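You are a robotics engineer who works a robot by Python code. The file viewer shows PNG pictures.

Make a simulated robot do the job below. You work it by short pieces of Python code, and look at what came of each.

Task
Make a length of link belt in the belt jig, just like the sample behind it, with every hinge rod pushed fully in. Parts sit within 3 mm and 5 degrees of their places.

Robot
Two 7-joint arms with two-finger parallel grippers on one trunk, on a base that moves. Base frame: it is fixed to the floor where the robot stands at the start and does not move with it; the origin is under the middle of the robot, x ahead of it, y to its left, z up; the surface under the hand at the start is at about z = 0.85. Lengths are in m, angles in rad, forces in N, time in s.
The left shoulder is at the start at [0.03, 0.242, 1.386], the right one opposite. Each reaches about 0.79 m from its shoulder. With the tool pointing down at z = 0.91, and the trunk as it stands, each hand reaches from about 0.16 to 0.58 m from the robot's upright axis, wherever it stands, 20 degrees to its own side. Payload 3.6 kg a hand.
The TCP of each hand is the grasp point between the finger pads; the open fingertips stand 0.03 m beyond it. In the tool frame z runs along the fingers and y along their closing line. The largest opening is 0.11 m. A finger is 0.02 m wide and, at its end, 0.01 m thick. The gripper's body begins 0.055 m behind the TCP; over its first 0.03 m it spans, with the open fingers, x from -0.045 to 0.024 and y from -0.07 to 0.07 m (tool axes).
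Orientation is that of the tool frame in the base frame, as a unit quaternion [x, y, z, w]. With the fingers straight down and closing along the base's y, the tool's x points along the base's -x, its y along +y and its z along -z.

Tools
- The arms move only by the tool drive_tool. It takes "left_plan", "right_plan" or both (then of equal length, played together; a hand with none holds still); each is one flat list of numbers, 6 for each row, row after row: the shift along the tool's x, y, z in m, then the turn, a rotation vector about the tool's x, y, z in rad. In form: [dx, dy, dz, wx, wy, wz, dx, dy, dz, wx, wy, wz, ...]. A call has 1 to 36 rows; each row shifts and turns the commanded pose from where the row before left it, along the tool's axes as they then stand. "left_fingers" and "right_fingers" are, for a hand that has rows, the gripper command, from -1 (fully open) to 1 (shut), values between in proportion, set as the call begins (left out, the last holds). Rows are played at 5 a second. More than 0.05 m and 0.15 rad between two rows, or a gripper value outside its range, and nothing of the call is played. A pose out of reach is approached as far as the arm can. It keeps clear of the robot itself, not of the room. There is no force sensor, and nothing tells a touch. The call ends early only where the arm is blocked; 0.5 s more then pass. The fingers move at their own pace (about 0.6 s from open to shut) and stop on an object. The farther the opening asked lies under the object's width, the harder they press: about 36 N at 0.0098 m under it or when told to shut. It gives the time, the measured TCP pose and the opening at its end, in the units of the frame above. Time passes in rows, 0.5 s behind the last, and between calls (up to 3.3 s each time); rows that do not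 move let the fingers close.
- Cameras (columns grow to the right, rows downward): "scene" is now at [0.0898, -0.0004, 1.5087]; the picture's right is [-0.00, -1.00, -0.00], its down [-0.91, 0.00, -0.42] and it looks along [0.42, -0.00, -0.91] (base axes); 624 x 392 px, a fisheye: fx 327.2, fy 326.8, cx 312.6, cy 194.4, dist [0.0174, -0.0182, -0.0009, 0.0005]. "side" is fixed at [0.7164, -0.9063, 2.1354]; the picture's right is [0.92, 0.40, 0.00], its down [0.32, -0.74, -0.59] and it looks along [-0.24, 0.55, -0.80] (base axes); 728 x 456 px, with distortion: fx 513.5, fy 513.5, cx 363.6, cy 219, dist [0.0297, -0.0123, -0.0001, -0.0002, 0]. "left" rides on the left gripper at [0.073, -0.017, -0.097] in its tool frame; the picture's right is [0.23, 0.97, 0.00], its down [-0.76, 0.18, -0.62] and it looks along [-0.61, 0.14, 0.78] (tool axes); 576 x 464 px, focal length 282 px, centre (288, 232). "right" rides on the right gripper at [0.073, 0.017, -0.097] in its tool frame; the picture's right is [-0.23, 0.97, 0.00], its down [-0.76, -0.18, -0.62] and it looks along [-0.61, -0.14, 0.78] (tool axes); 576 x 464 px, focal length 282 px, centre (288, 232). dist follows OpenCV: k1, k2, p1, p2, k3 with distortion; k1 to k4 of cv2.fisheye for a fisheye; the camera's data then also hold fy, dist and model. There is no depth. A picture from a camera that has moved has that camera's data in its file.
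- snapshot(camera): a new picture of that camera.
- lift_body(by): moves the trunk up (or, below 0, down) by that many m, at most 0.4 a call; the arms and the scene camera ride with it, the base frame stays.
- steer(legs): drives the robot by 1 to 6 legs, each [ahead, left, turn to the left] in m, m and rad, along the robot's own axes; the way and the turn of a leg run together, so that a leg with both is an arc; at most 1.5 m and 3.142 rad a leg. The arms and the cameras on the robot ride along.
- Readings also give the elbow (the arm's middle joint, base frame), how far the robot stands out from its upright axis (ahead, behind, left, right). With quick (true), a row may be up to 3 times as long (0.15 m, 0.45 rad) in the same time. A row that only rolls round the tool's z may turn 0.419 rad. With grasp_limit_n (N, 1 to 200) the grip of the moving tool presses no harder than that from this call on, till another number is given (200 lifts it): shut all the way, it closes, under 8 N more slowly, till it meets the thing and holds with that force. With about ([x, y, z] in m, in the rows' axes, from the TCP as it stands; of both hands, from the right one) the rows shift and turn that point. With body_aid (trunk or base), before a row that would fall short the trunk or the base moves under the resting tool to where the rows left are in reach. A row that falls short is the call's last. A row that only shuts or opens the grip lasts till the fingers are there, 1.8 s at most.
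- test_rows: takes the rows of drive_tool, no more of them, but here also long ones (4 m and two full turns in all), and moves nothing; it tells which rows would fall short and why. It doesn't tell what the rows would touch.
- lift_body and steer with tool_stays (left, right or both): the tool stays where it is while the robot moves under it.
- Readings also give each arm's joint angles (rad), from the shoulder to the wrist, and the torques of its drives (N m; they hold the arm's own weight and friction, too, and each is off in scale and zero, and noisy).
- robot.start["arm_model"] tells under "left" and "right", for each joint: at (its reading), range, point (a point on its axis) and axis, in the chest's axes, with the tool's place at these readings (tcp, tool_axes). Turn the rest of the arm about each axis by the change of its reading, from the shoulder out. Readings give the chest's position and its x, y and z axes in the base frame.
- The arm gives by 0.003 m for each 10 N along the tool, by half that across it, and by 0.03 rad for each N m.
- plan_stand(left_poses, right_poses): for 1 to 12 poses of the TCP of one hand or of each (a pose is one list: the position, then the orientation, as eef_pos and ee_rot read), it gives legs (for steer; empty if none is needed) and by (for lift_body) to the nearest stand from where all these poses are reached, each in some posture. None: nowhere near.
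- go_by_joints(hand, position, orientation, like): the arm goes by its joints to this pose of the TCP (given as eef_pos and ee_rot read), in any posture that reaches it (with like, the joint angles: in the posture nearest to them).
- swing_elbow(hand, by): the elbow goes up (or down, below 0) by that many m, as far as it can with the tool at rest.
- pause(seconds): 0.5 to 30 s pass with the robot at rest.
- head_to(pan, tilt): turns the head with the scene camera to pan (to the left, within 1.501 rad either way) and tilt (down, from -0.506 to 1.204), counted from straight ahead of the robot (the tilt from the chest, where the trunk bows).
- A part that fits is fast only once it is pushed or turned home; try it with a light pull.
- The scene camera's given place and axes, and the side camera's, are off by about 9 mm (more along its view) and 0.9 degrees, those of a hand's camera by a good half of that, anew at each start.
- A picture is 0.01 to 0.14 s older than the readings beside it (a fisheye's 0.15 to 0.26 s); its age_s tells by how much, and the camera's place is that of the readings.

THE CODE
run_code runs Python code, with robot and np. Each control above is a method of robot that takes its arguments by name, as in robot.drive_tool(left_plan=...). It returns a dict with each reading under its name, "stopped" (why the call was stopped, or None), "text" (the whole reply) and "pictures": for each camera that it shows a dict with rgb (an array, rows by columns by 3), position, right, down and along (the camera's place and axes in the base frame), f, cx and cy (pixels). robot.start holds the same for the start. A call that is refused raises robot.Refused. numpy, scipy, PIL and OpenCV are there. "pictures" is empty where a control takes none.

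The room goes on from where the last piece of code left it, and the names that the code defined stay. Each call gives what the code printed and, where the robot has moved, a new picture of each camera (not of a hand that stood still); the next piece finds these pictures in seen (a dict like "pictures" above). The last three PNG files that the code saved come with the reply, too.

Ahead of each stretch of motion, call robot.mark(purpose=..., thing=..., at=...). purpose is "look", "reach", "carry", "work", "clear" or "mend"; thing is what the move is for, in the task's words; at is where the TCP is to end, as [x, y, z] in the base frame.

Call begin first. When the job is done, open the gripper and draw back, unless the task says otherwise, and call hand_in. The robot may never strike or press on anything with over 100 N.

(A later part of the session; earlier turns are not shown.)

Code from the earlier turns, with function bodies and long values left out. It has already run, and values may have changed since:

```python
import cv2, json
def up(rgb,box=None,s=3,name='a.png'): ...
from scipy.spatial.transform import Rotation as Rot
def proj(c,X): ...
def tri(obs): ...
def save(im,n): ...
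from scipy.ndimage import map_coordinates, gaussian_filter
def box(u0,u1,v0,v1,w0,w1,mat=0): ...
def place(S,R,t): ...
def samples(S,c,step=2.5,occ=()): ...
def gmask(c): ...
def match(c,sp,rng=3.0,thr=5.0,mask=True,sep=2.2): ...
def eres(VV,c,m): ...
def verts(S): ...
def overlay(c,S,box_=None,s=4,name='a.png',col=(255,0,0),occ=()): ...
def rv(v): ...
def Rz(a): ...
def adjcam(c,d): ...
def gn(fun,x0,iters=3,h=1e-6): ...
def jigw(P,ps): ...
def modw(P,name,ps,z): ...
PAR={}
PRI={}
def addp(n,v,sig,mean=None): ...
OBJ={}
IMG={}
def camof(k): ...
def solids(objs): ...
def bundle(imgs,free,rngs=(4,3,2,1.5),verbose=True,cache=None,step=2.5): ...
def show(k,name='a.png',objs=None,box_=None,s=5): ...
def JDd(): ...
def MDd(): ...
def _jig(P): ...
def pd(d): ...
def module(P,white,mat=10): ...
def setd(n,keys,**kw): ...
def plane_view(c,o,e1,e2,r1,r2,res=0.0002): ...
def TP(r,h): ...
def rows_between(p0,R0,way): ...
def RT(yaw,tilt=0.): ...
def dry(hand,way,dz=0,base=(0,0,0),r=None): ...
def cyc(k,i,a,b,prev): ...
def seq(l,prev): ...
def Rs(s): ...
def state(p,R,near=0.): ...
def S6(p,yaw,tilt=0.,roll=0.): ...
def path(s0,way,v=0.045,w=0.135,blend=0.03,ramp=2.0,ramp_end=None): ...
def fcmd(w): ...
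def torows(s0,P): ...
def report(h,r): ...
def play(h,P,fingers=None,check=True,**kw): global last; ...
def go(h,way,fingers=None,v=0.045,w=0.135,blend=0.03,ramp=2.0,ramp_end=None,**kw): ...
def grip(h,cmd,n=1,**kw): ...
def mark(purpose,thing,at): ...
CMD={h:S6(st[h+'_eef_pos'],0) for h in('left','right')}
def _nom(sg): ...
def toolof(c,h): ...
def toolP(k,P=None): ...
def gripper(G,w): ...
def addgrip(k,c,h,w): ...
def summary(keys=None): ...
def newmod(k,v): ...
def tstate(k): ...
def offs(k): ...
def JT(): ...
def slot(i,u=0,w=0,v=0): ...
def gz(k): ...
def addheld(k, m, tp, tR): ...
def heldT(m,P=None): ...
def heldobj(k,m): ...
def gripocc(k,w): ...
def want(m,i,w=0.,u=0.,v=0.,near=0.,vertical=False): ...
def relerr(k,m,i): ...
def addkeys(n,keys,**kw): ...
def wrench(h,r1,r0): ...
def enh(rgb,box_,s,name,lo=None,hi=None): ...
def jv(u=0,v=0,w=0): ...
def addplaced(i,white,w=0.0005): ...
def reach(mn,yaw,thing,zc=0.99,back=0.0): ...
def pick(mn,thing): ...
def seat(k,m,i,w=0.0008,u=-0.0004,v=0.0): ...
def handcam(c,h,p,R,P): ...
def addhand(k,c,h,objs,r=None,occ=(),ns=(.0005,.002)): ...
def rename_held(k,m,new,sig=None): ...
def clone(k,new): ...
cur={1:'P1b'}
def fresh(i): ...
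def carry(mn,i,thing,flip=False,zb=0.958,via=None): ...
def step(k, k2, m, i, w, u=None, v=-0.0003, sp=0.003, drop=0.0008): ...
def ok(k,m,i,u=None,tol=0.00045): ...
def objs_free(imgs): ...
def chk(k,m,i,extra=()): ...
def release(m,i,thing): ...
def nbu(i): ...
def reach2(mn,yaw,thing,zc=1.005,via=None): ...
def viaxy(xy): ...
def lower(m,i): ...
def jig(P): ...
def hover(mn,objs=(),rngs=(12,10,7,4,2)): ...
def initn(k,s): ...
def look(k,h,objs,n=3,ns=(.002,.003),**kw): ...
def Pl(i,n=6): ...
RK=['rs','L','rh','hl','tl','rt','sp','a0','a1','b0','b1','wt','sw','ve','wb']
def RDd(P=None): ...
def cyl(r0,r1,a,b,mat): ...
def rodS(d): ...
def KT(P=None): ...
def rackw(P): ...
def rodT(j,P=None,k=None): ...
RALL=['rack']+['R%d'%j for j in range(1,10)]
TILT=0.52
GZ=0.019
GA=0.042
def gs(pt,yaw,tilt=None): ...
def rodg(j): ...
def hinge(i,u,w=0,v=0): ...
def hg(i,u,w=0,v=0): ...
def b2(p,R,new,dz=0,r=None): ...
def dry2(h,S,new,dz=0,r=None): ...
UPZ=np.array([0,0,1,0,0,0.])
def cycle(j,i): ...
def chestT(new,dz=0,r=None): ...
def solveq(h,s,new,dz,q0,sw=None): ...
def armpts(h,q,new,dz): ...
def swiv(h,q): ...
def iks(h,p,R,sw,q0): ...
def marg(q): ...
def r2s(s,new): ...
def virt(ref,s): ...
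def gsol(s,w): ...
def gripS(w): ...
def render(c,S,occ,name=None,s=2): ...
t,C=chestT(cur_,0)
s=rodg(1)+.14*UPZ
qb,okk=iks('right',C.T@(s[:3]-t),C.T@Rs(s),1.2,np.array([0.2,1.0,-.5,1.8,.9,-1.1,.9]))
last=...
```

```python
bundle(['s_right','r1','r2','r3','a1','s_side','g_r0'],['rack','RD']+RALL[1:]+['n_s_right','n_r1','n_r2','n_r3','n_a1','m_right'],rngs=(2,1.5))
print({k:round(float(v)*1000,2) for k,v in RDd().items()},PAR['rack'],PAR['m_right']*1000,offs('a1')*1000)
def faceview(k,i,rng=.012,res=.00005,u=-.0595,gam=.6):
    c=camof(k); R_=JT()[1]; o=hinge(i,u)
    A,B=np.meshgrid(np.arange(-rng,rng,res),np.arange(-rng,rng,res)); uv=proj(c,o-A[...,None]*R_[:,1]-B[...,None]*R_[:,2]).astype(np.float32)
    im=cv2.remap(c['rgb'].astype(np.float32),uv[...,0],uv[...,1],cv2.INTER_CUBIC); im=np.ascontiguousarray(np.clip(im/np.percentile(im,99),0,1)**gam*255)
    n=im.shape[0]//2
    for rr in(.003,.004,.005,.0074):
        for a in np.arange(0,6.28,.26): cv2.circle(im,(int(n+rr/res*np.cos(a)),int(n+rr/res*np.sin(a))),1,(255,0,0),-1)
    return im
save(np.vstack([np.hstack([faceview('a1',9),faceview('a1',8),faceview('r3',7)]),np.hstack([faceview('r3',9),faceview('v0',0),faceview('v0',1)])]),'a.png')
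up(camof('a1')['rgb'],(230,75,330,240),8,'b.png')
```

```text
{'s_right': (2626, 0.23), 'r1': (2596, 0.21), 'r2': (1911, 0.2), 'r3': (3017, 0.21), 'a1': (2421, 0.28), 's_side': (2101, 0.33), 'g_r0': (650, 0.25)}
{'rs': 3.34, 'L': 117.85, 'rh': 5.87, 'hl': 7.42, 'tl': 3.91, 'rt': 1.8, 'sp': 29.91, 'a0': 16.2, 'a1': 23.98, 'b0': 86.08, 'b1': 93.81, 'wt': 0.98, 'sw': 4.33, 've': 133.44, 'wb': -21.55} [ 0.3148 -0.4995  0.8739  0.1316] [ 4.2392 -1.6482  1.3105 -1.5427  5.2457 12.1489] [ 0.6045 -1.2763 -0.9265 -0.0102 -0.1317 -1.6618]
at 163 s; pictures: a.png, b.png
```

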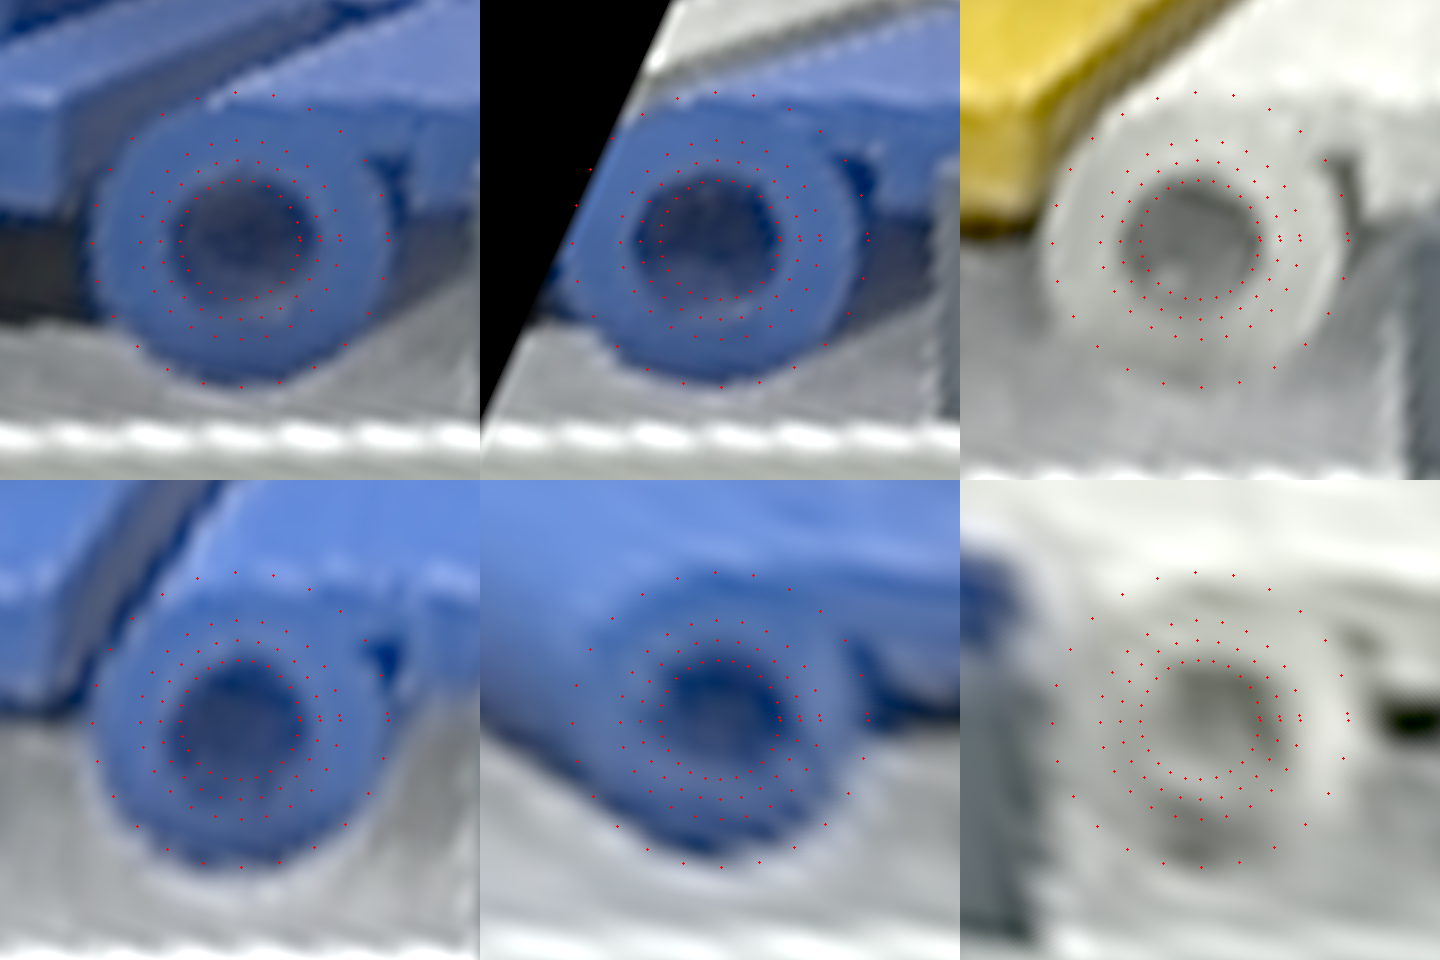

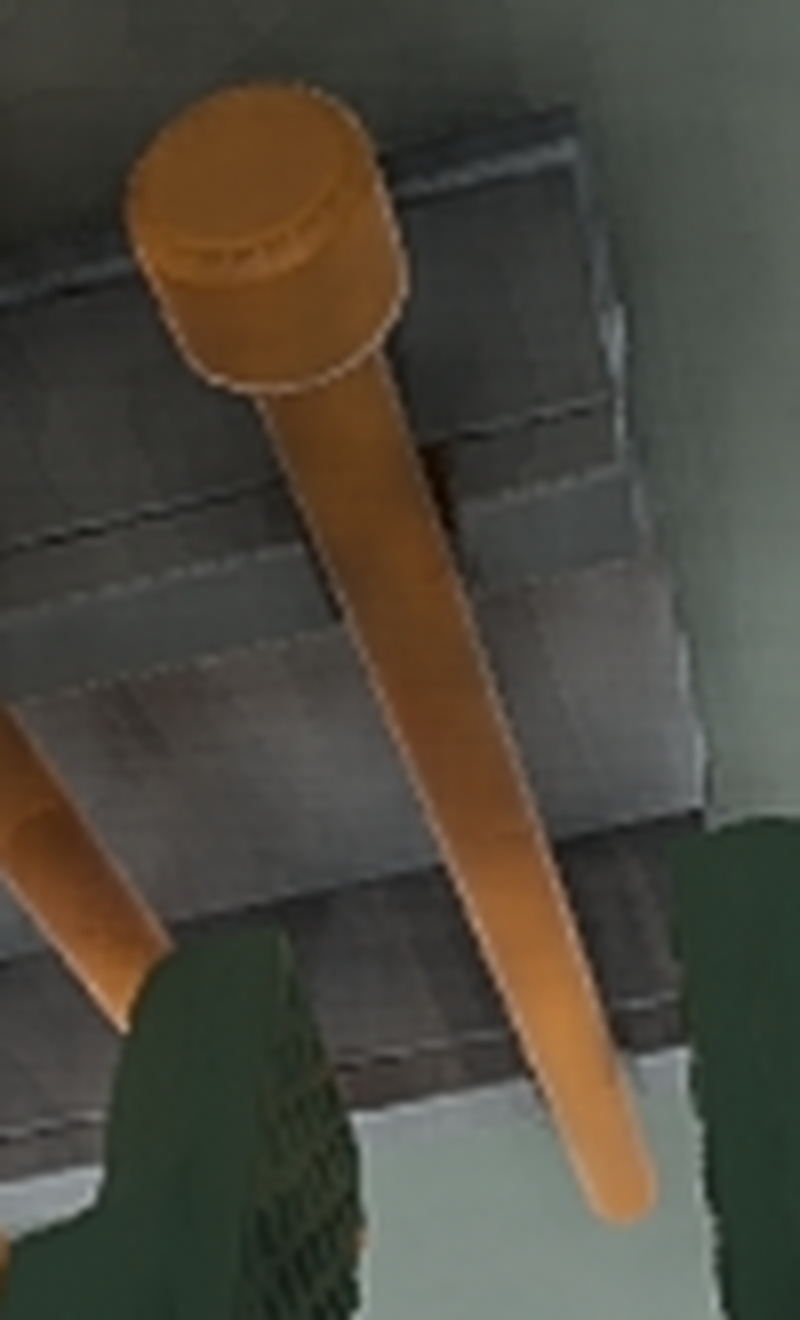

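```python
XYZ=np.array([1,1,1,0,0,0.])
def intool(k,t,R):
    p,Rt=toolP(k); return Rt.T@(t-p),Rt.T@R
def rodrep(k,j):
    t,R=intool(k,*rodT(j)); g=t+R[:,0]*GA; print(k,'rod',j,'grip pt in tool mm',np.round(g*1000,2),'yaw,pitch mrad',round(R[1,0]*1000,1),round((np.arctan2(R[2,0],-R[0,0])-TILT)*1000,1))
go('right',[rodg(1)-offs('a1')*XYZ],v=.02)
look('b1','right',RALL+Pl(11,10),n=4,ns=(.002,.004))
bundle(['b1'],['n_b1'],rngs=(8,5,3,2,1.5)); print(offs('b1')*1000); rodrep('b1',1)
show('b1','a.png',None,(0,60,576,330),2.6)
```

```text
t=164.2 right at [ 0.3317 -0.3767  0.8917  0.132   0.5209 -0.002 ] err mm [ 0.6 -1.   0.3] mrad [ 0.5  0.9 -2. ] w 0.0237 stopped None q [0.068, 0.836, -0.318, 1.841, 0.906, -1.241, 0.798]
{'b1': (2019, 0.27)}
[ 0.3933 -0.8515  0.2267 -0.6209  0.1153 -1.0171]
b1 rod 1 grip pt in tool mm [ 0.44 -0.43 20.08] yaw,pitch mrad -1.3 0.1
at 164 s; pictures: scene, right, side, a.png
```

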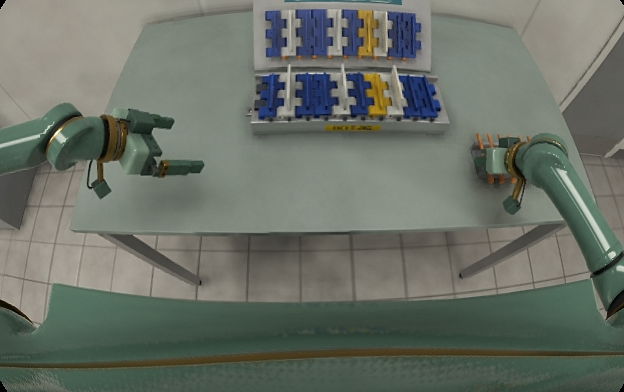

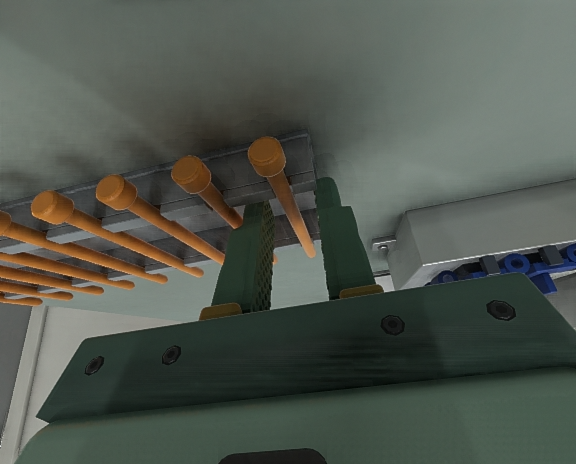

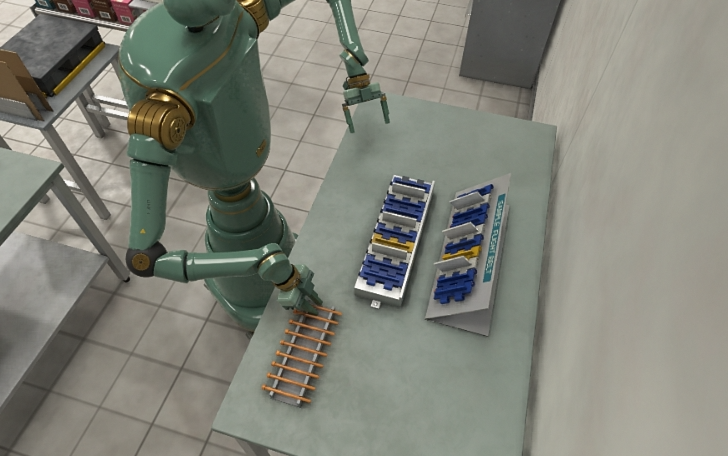

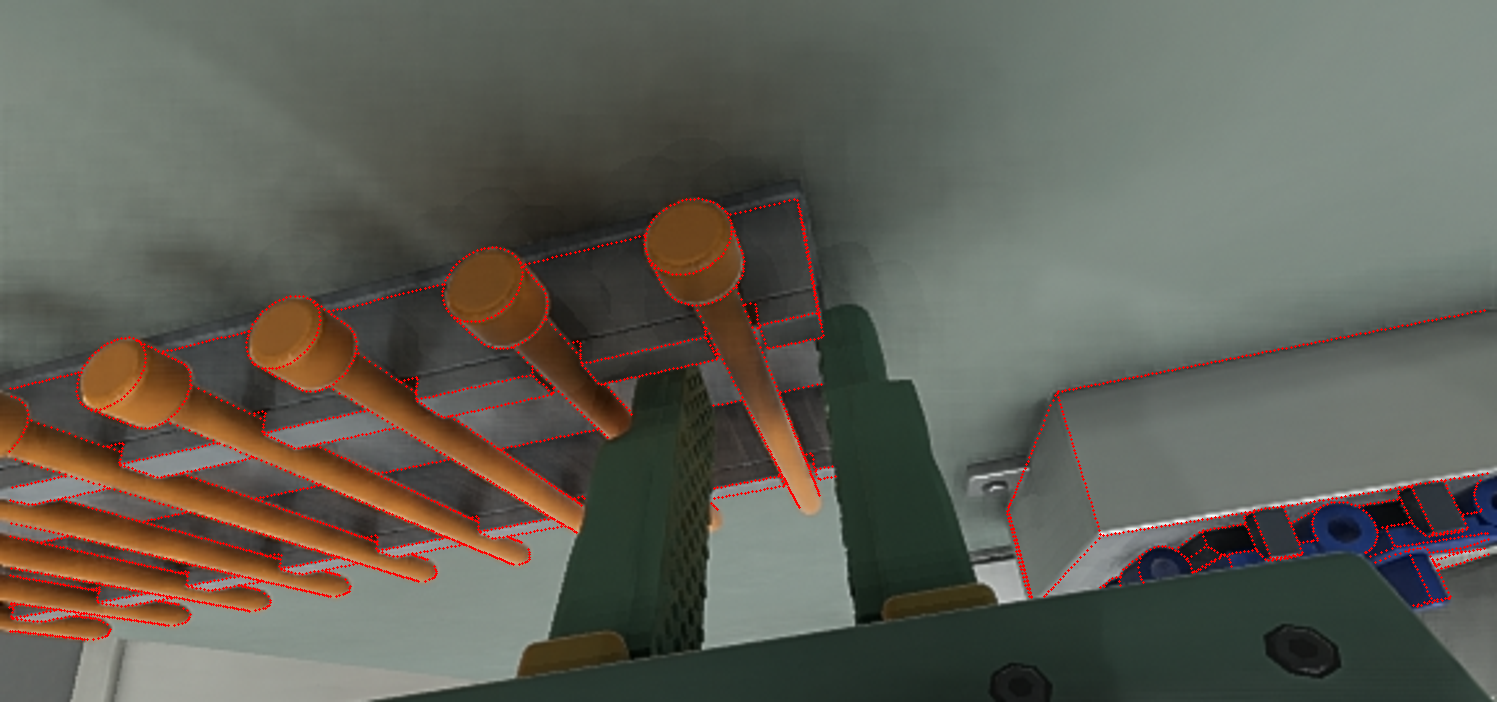

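```python
R0T=np.array([[-np.cos(TILT),0,-np.sin(TILT)],[0,1,0],[np.sin(TILT),0,-np.cos(TILT)]])  # rod axes in the tool frame
print(np.round(Rs(rodg(1))@R0T,3))
def hT(j,P=None):
    q=(P or PAR)['H%d'%j]; R=R0T@rv([0,q[4],q[3]]); return np.array([0,0,GZ])+R0T@q[:3]-R[:,0]*GA,R
def sethold(j,k,lat=(0.,0.),sl=(.001,.01)):
    t,R=intool(k,*rodT(j)); g=R0T.T@(t+R[:,0]*GA-[0,0,GZ]); r_=Rot.from_matrix(R0T.T@R).as_rotvec()
    addp('H%d'%j,[g[0],lat[0],g[2],lat[1],r_[1]],[.0002,sl[0],.00015,sl[1],.002])
def heldW(j,k,P=None):
    p,Rt=toolP(k,P or PAR); t,R=hT(j,P); return p+Rt@t,Rt@R
def hobj(j,k):
    n='H%d_%s'%(j,k); OBJ[n]=((lambda P: place(rodS(RDd(P)),*heldW(j,k,P)[::-1])),['H%d'%j,'n_'+k,'RD']); return n
def rleft(j): return ['rack']+['R%d'%i for i in range(j+1,10)]
r_b=last
grip('right',1,1,grasp_limit_n=15)
sethold(1,'b1'); print(PAR['H1']*1000)
look('c1','right',rleft(1)+Pl(11,10),n=4,ns=(.002,.004)); IMG['c1']['objs'].append(hobj(1,'c1'))
bundle(['c1'],['n_c1','H1'],rngs=(4,3,2,1.5)); print(offs('c1')*1000,PAR['H1']*1000); print(wrench('right',last,r_b)[2])
show('c1','a.png',None,(150,100,450,330),5)
```

```text
[[ 0.991 -0.131 -0.   ]
 [ 0.131  0.991 -0.   ]
 [ 0.    -0.     1.   ]]
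t=165.3 right at [ 0.3318 -0.375   0.8911  0.1296  0.5209 -0.0035] err mm [ 0.7  0.7 -0.3] mrad [-2.   0.9 -3.5] w 0.0056 stopped None q [0.072, 0.833, -0.319, 1.836, 0.906, -1.241, 0.796]
[ 0.1519  0.     -1.1547  0.      0.1143]
{'c1': (1951, 0.28)}
[ 1.0135 -0.7925 -0.6894 -0.9522 -1.1326 -1.29  ] [ 0.251  -0.3674 -1.0718 -4.0328  0.7116]
[ 0.0421 -0.0945 -0.1483]
at 165 s; pictures: scene, right, side, a.png
```

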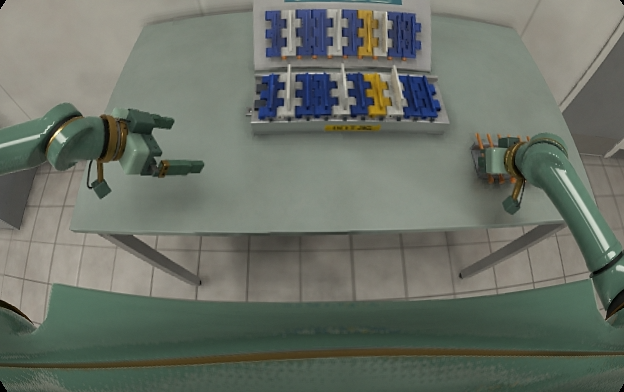

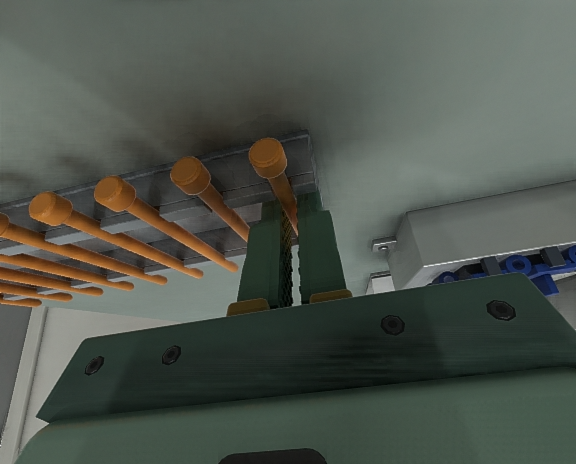

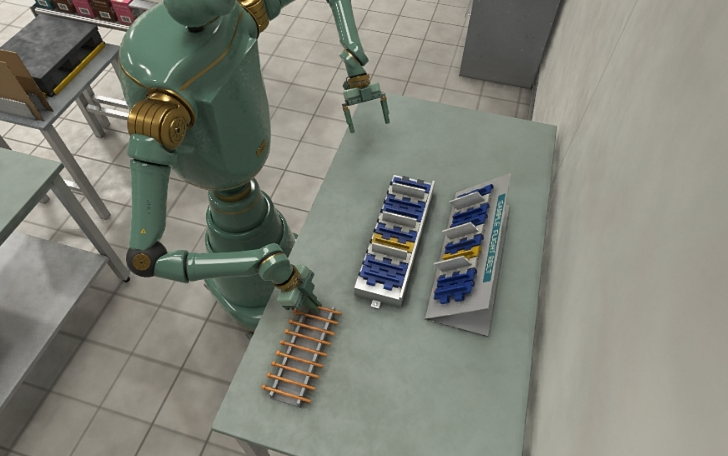

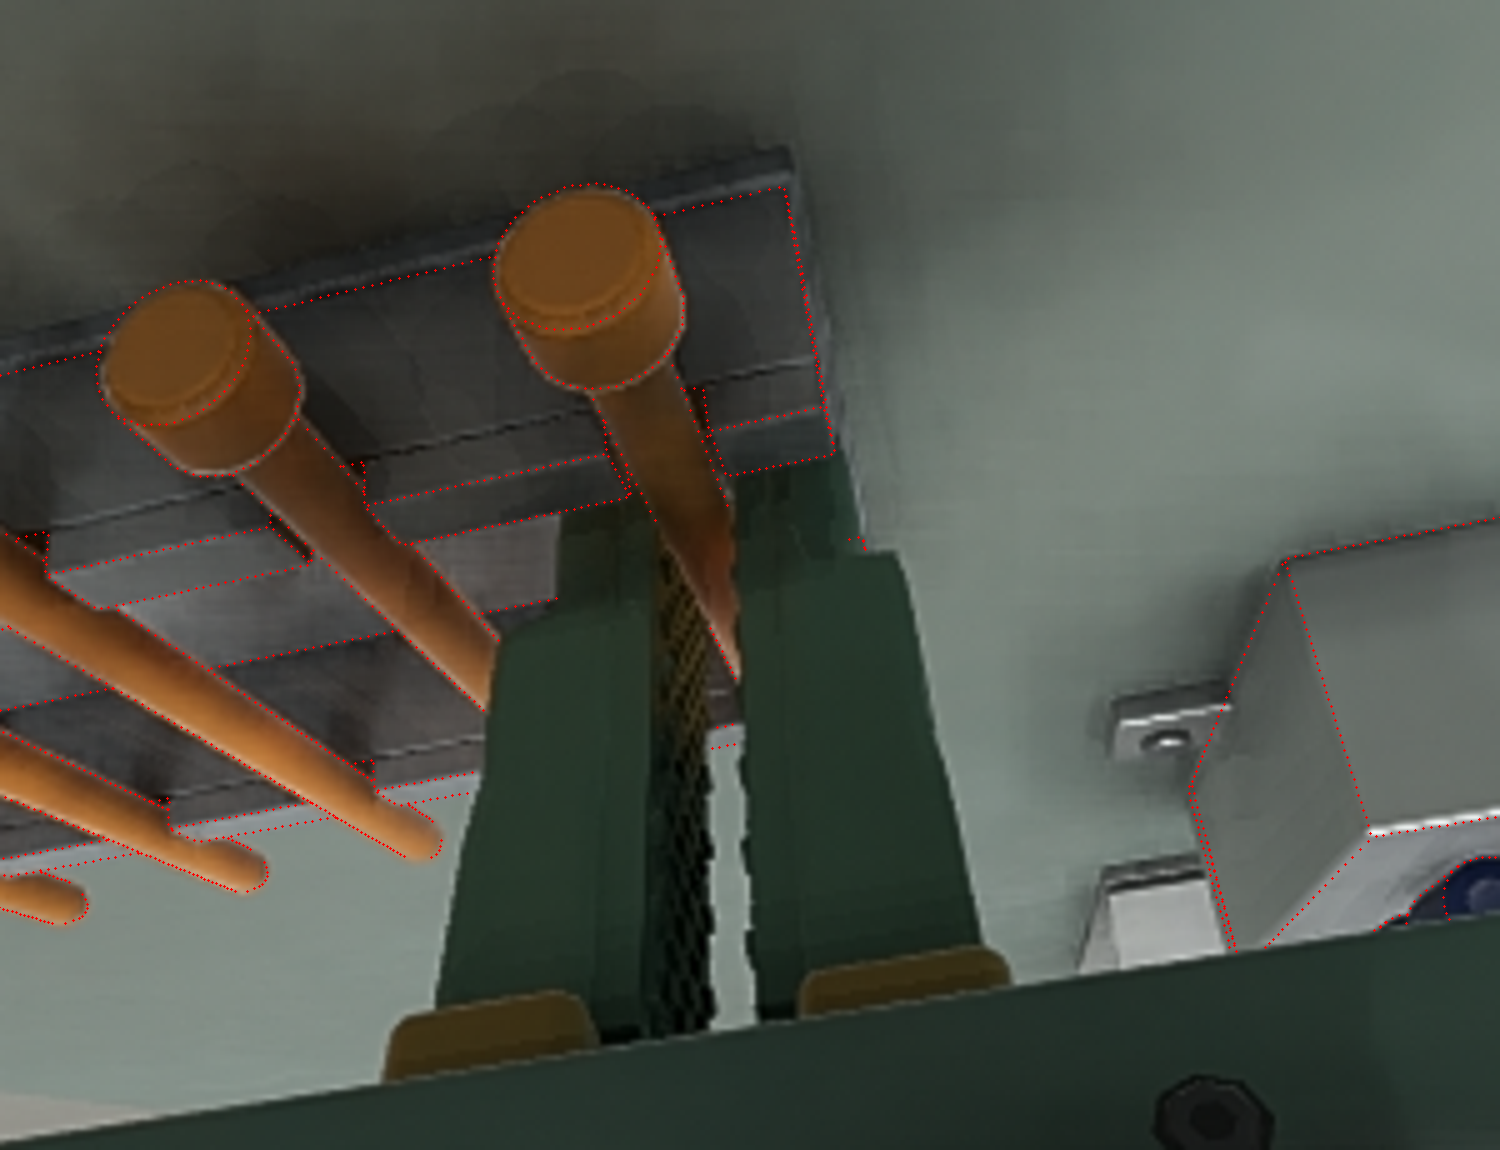

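```python
RK.append('hc'); v=np.r_[PAR['RD'],.0009]; v[RK.index('hl')]=.008; sg=np.r_[PRI['RD'][1],.0005]; addp('RD',v,sg)
def rodS(d):
    return [cyl(d['rh']-d['hc'],d['rh'],-d['hl'],-d['hl']+d['hc'],7),cyl(d['rh'],d['rh'],-d['hl']+d['hc'],0,7),cyl(d['rs'],d['rs'],0,d['L']-d['tl'],7),cyl(d['rs'],d['rt'],d['L']-d['tl'],d['L'],7)]
bundle(['s_right','r1','r2','r3','a1','b1','s_side','g_r0'],['rack','RD']+RALL[1:]+['n_s_right','n_r1','n_r2','n_r3','n_a1','n_b1','m_right'],rngs=(2,1.5,1.5))
print({k:round(float(v)*1000,2) for k,v in RDd().items()},PAR['rack'],PAR['m_right']*1000,offs('b1')*1000); rodrep('b1',1)
bundle(['c1'],['n_c1','H1'],rngs=(3,2,1.5)); rodrep('c1',1); sethold(1,'c1'); print(PAR['H1']*1000)
bundle(['c1'],['n_c1','H1'],rngs=(3,2,1.5)); print(offs('c1')*1000,PAR['H1']*1000)
show('c1','a.png',None,(150,100,450,330),5)
```

```text
{'s_right': (2627, 0.23), 'r1': (2596, 0.21), 'r2': (1895, 0.19), 'r3': (3020, 0.21), 'a1': (2404, 0.26), 'b1': (2004, 0.24), 's_side': (2101, 0.33), 'g_r0': (651, 0.26)}
{'rs': 3.34, 'L': 118.04, 'rh': 5.86, 'hl': 7.57, 'tl': 3.8, 'rt': 1.75, 'sp': 29.9, 'a0': 16.22, 'a1': 24.04, 'b0': 86.1, 'b1': 93.81, 'wt': 1.1, 'sw': 4.35, 've': 133.42, 'wb': -21.47, 'hc': 0.62} [ 0.3148 -0.4994  0.8739  0.1317] [ 4.2131 -1.6254  1.3172 -1.5201  5.4187 12.2719] [ 0.6137 -0.7008  0.2063 -0.6993  0.1171 -1.1311]
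b1 rod 1 grip pt in tool mm [ 0.57 -0.42 20.02] yaw,pitch mrad -1.3 0.1
{'c1': (1943, 0.23)}
c1 rod 1 grip pt in tool mm [ 0.62 -0.44 18.95] yaw,pitch mrad -0.6 -1.5
[-0.5652  0.     -0.2695  0.     -1.4777]
{'c1': (1944, 0.23)}
[ 1.2135 -0.5967 -0.6803 -1.4247 -1.4755 -1.4215] [-0.54   -0.1513 -0.2352 -3.6451 -1.2514]
at 165 s; pictures: a.png
```

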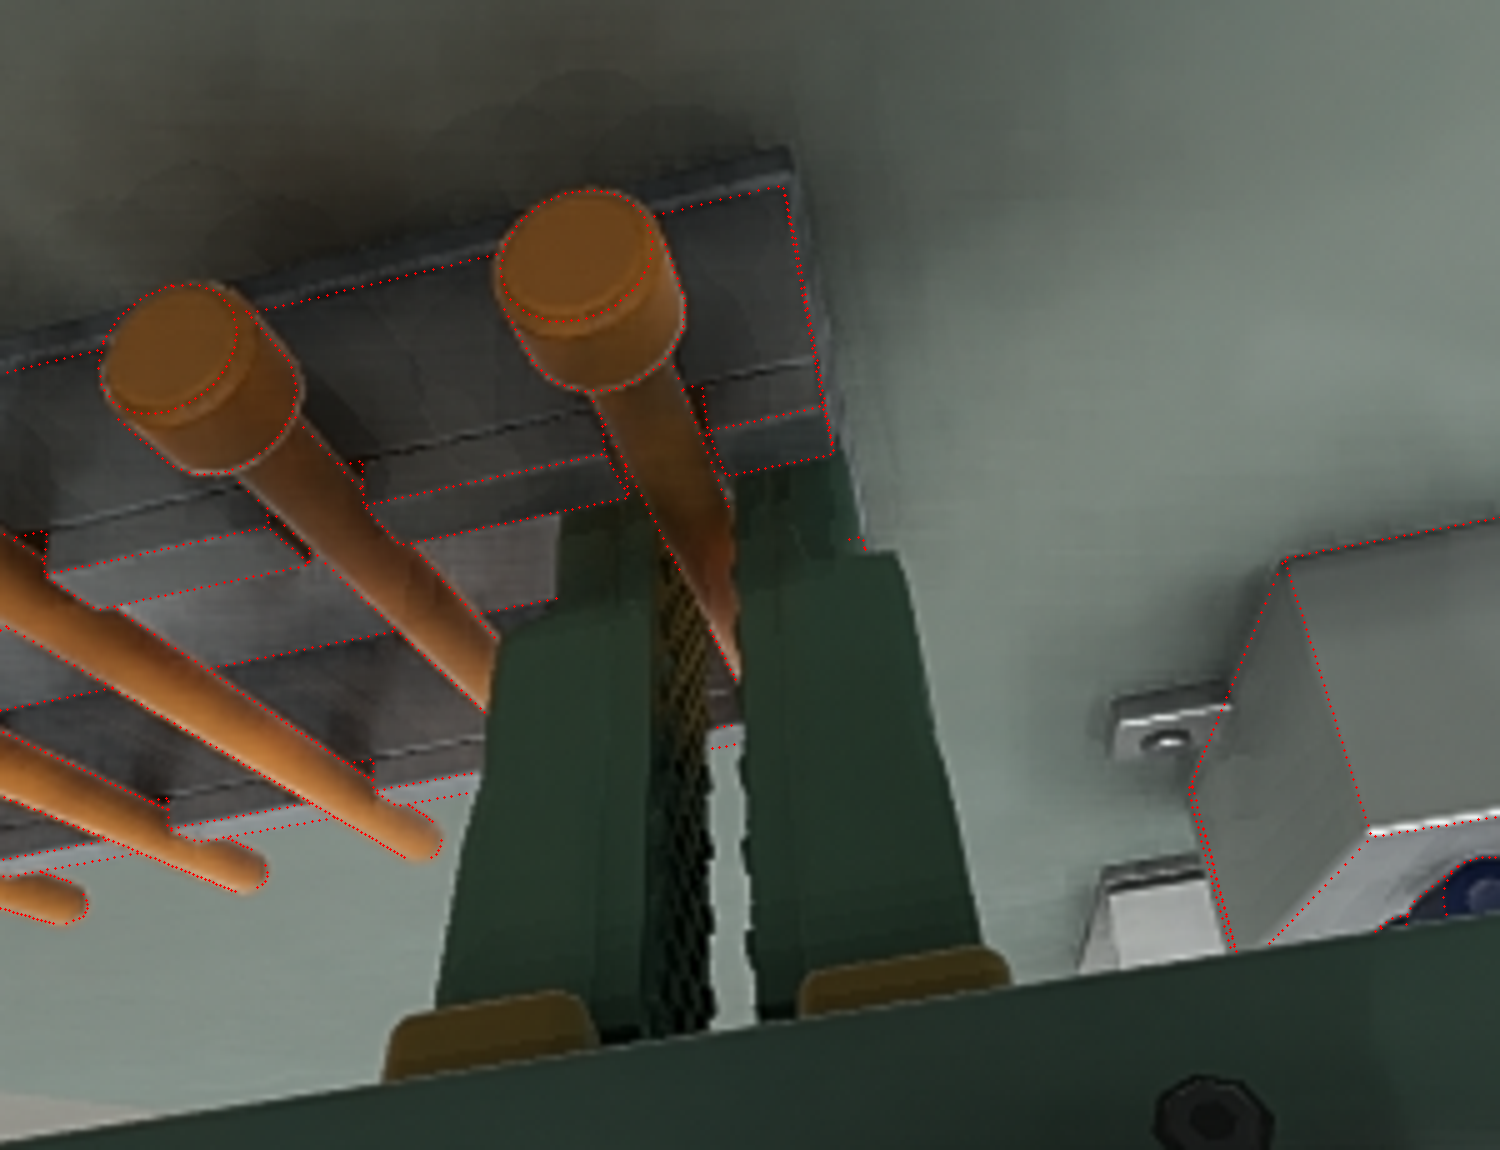

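```python
FACE=-.0595; BW=-.0002
def tipstate(j,i,gap,dv=0,dw=0):
    t,R=hT(j); Rj=JT()[1]; Rt=Rj@R.T; sh=hinge(i,FACE-gap-RDd()['L'],BW+dw,dv)
    return state(sh-Rt@t,Rt,0.)
def rodjig(t,R,i):
    Rj=JT()[1]; L=RDd()['L']; tip=Rj.T@(t+R[:,0]*L-hinge(i,FACE,BW)); d=Rj.T@R[:,0]; return tip,d[1:]
def tiprep(j,k,i):
    tip,d=rodjig(*heldW(j,k),i); print(k,'tip u,v,w mm',np.round(tip*1000,2),'dir v,w mrad',np.round(d*1000,1)); return tip,d
def go2(h,way,hold=1,fingers=None,v=.045,w=.135,blend=.03,ramp=2.,ramp_end=None,**kw):
    P=path(CMD[h],way,v,w,blend,ramp,ramp_end); P=np.vstack([P]+[P[-1:]]*hold); return play(h,P,fingers,**kw)
o=offs('c1')*XYZ; T=tipstate(1,1,.013)-o; print(T)
up1=CMD['right']+.028*UPZ
mark('carry','hinge rod 1',tipstate(1,1,-.05)[:3])
go2('right',[up1,T+jv(-.005),T],blend=.016,ramp=3.,ramp_end=3.)
look('d1','right',Pl(11,10),n=4,ns=(.002,.004)); IMG['d1']['objs'].append(hobj(1,'d1'))
bundle(['d1'],['n_d1'],rngs=(8,5,3,2)); bundle(['d1'],['n_d1','H1'],rngs=(2,1.5)); print(offs('d1')*1000,PAR['H1']*1000); tiprep(1,'d1',1)
show('d1','a.png',None,(0,100,576,330),2.6)
look('v1','left',Pl(11,10),n=8,ns=(.004,.008)); initn('v1',tstate('v0')); bundle(['v1'],['n_v1'],rngs=(4,3,2,1.5))
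show('v1','b.png',Pl(11,10)+['H1_d1'],(130,95,300,215),8)
```

```text
[0.2768 0.0625 0.918  0.136  0.5187 0.    ]
t=168.5 right at [0.2762 0.0633 0.918  0.1375 0.5174 0.003 ] err mm [-0.6  0.8  0. ] mrad [ 1.6 -1.3  3. ] w 0.0059 stopped None q [0.485, -0.157, -0.963, 1.477, 0.436, -1.869, 1.541]
{'d1': (1357, 0.31)}
{'d1': (1350, 0.3)}
[-0.734  -1.0291 -0.1398  0.2894 -0.3387  2.74  ] [-0.5433 -0.0737 -0.2467 -1.6987 -1.3234]
d1 tip u,v,w mm [-15.     0.12   0.51] dir v,w mrad [ 2.2 -0.3]
{'v1': (959, 0.3)}
at 169 s; pictures: scene, right, side, a.png, b.png
```

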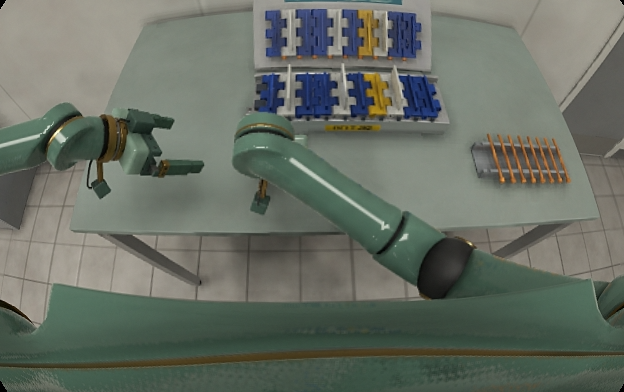

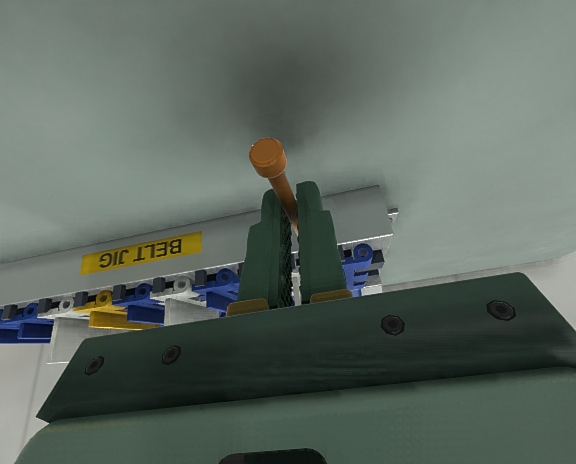

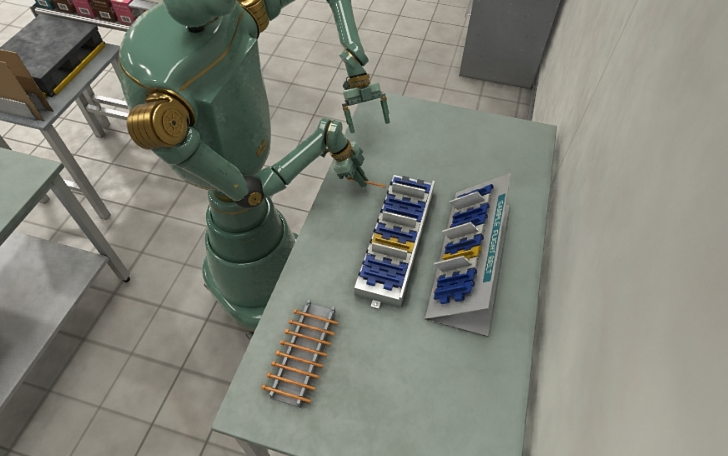

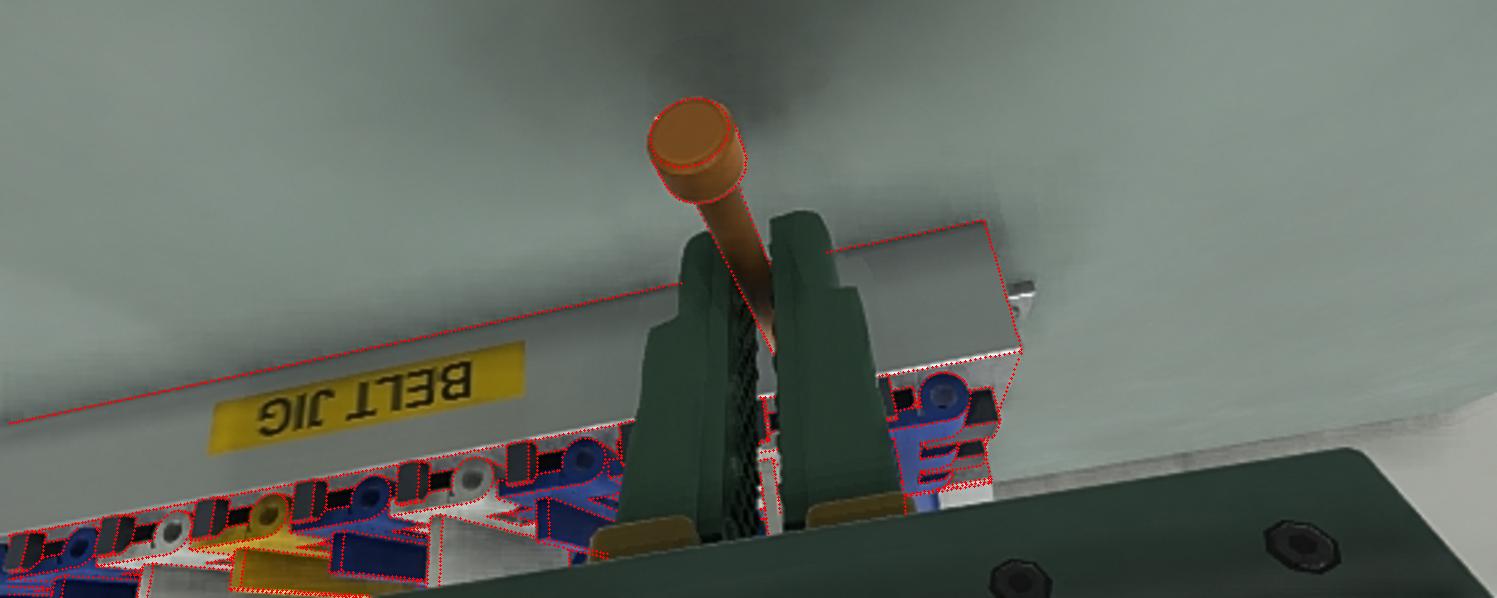

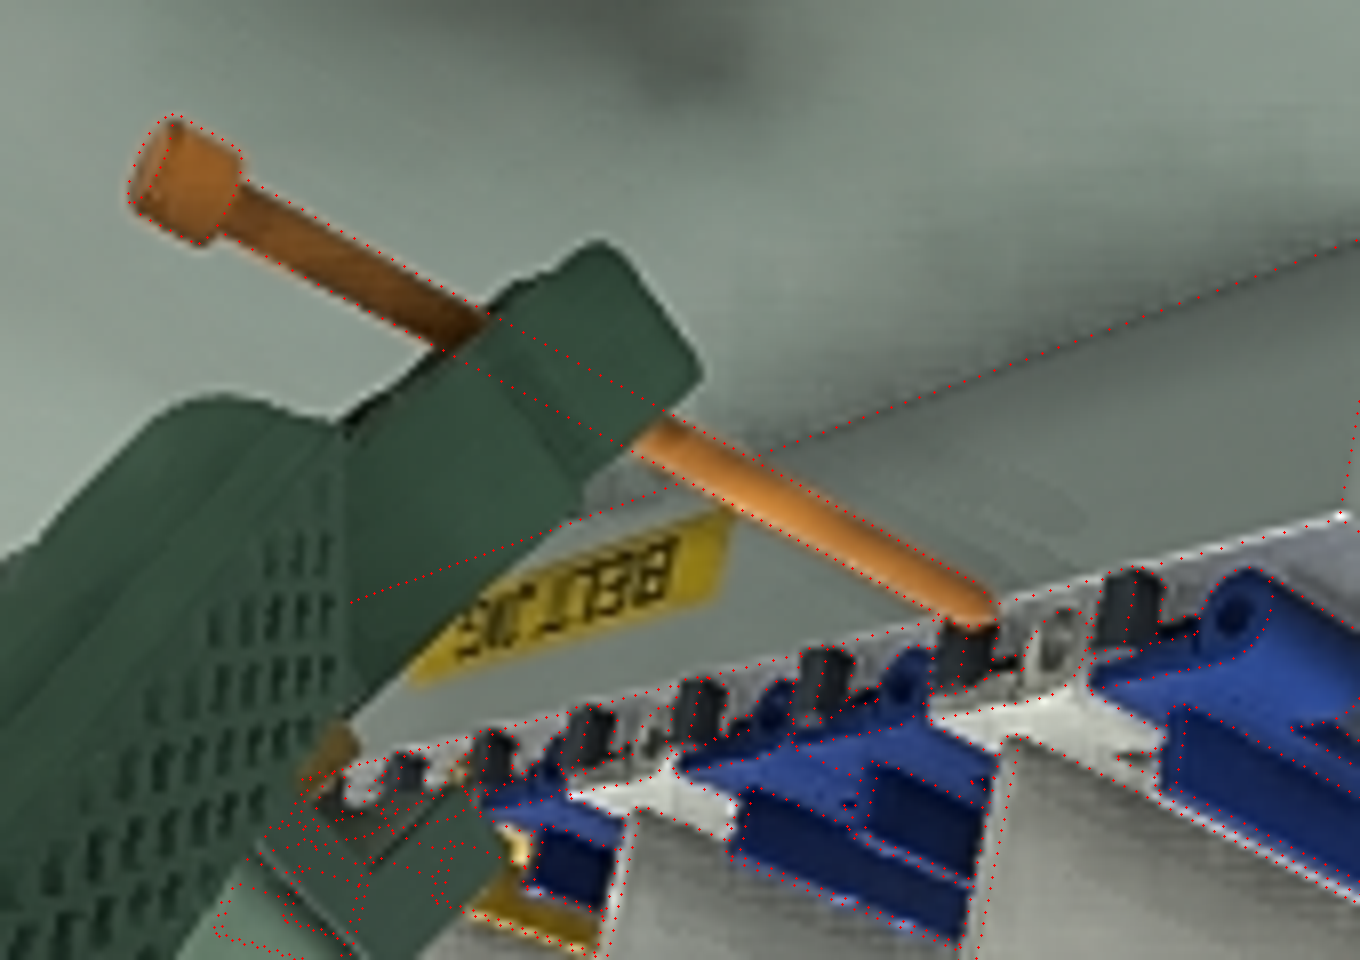

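```python
def rocc(k,w):
    n='RO_'+k; OBJ[n]=((lambda P: place([box(-.012,.012,-w/2-.016,w/2+.016,-.06,.032,9),box(-.05,.03,-.075,.075,-.12,-.045,9)],*toolP(k,P)[::-1])),[]); return n
IMG['v1']['objs']=Pl(11,10)+['H1_d1']; IMG['v1']['occ']=list(IMG['v1']['occ'])+[rocc('d1',.006)]
bundle(['d1','v1'],['n_d1','n_v1','H1'],rngs=(2,1.5,1.5)); print(offs('d1')*1000,PAR['H1']*1000); tiprep(1,'d1',1)
def borefit(k,i,r0=.00365,u=None):
    c=camof(k); R_=JT()[1]; o=hinge(i,FACE if u is None else u,BW); g=cv2.GaussianBlur(c['rgb'].astype(np.float32),(0,0),.5).sum(2)
    ang=np.arange(48)*np.pi/24; D=np.c_[np.cos(ang),np.sin(ang)]; ce=np.zeros(2); rs=np.arange(-.0012,.00121,.0001)+r0
    for it in range(4):
        Q=ce+D[:,None]*rs[None,:,None]; uv=proj(c,o+Q[...,:1]*R_[:,1]+Q[...,1:]*R_[:,2]).astype(np.float32)
        I=map_coordinates(g,[uv[...,1],uv[...,0]],order=3,mode='nearest'); G=np.gradient(I,axis=1); j=G.argmax(1); w=np.clip(G.max(1),0,None)*((j>0)&(j<len(rs)-1))
        w=np.minimum(w,np.percentile(w,60)); e=rs[j]-r0
        for rb in range(3):
            A=np.c_[D,np.ones(48)]; ww=w if rb==0 else w/(1+((e-A@x)/.0003)**2)
            x=np.linalg.solve((A.T*ww)@A+np.diag([1e-6,1e-6,1e-6+.1*ww.sum()]),(A.T*ww)@e)
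        ce=ce+x[:2]
    return ce,r0+x[2]
for k,I in(('d1',[0,3,4,5,6,7,8]),('a1',[8,9]),('b1',[9]),('r3',[7,8,9]),('v1',[0,1]),('v0',[0,1])):
    print(k,[(i,np.round(borefit(k,i)[0]*1000,2).tolist(),round(borefit(k,i)[1]*1000,2)) for i in I])
print({i:np.round((JT()[1].T@(np.r_[PAR[cur.get(i,'P%d'%i)][:3]]-slot(i)))*1000,2).tolist() for i in range(1,11)}, PAR[cur[5]])
save(np.vstack([np.hstack([faceview('d1',i) for i in(0,3,4)]),np.hstack([faceview('d1',i) for i in(5,6,7)])]),'a.png')
show('v1','b.png',None,(130,95,300,215),8)
```

```text
{'d1': (1349, 0.31), 'v1': (816, 0.27)}
[-0.71   -1.035  -0.0657  0.2753 -0.9722  2.8083] [-0.5294 -0.0499 -0.2376 -1.3502 -1.2128]
d1 tip u,v,w mm [-14.97   0.17   0.53] dir v,w mrad [ 2.6 -1. ]
d1 [(0, [-0.68, 1.13], np.float64(3.08)), (3, [0.98, 0.27], np.float64(3.16)), (4, [-0.21, 0.13], np.float64(3.64)), (5, [0.96, 0.6], np.float64(3.2)), (6, [0.42, 0.51], np.float64(3.39)), (7, [0.29, 0.3], np.float64(3.57)), (8, [-0.43, 0.09], np.float64(3.45))]
a1 [(8, [0.61, 0.05], np.float64(3.64)), (9, [-0.07, 0.07], np.float64(3.56))]
b1 [(9, [-0.08, 0.19], np.float64(3.66))]
r3 [(7, [0.44, -0.04], np.float64(3.6)), (8, [0.92, -0.45], np.float64(3.49)), (9, [0.13, -0.38], np.float64(3.57))]
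v1 [(0, [-0.01, 0.64], np.float64(3.3)), (1, [-1.11, -0.37], np.float64(3.64))]
v0 [(0, [-0.15, 0.56], np.float64(3.28)), (1, [-0.92, -0.51], np.float64(3.79))]
{1: [-440.98, -43.76, -893.37], 2: [-441.72, -5.64, -893.1], 3: [-441.4, 32.74, -893.3], 4: [-441.27, 70.92, -893.02], 5: [-441.39, 108.94, -893.21], 6: [-440.87, 147.35, -893.76], 7: [-441.15, 185.2, -893.43], 8: [-441.2, 223.47, -893.35], 9: [-441.45, 261.89, -894.39], 10: [-441.66, 299.1, -893.44]} [-0.0003  0.0002  0.0001  0.0029  0.0007  0.001 ]
at 169 s; pictures: a.png, b.png
```

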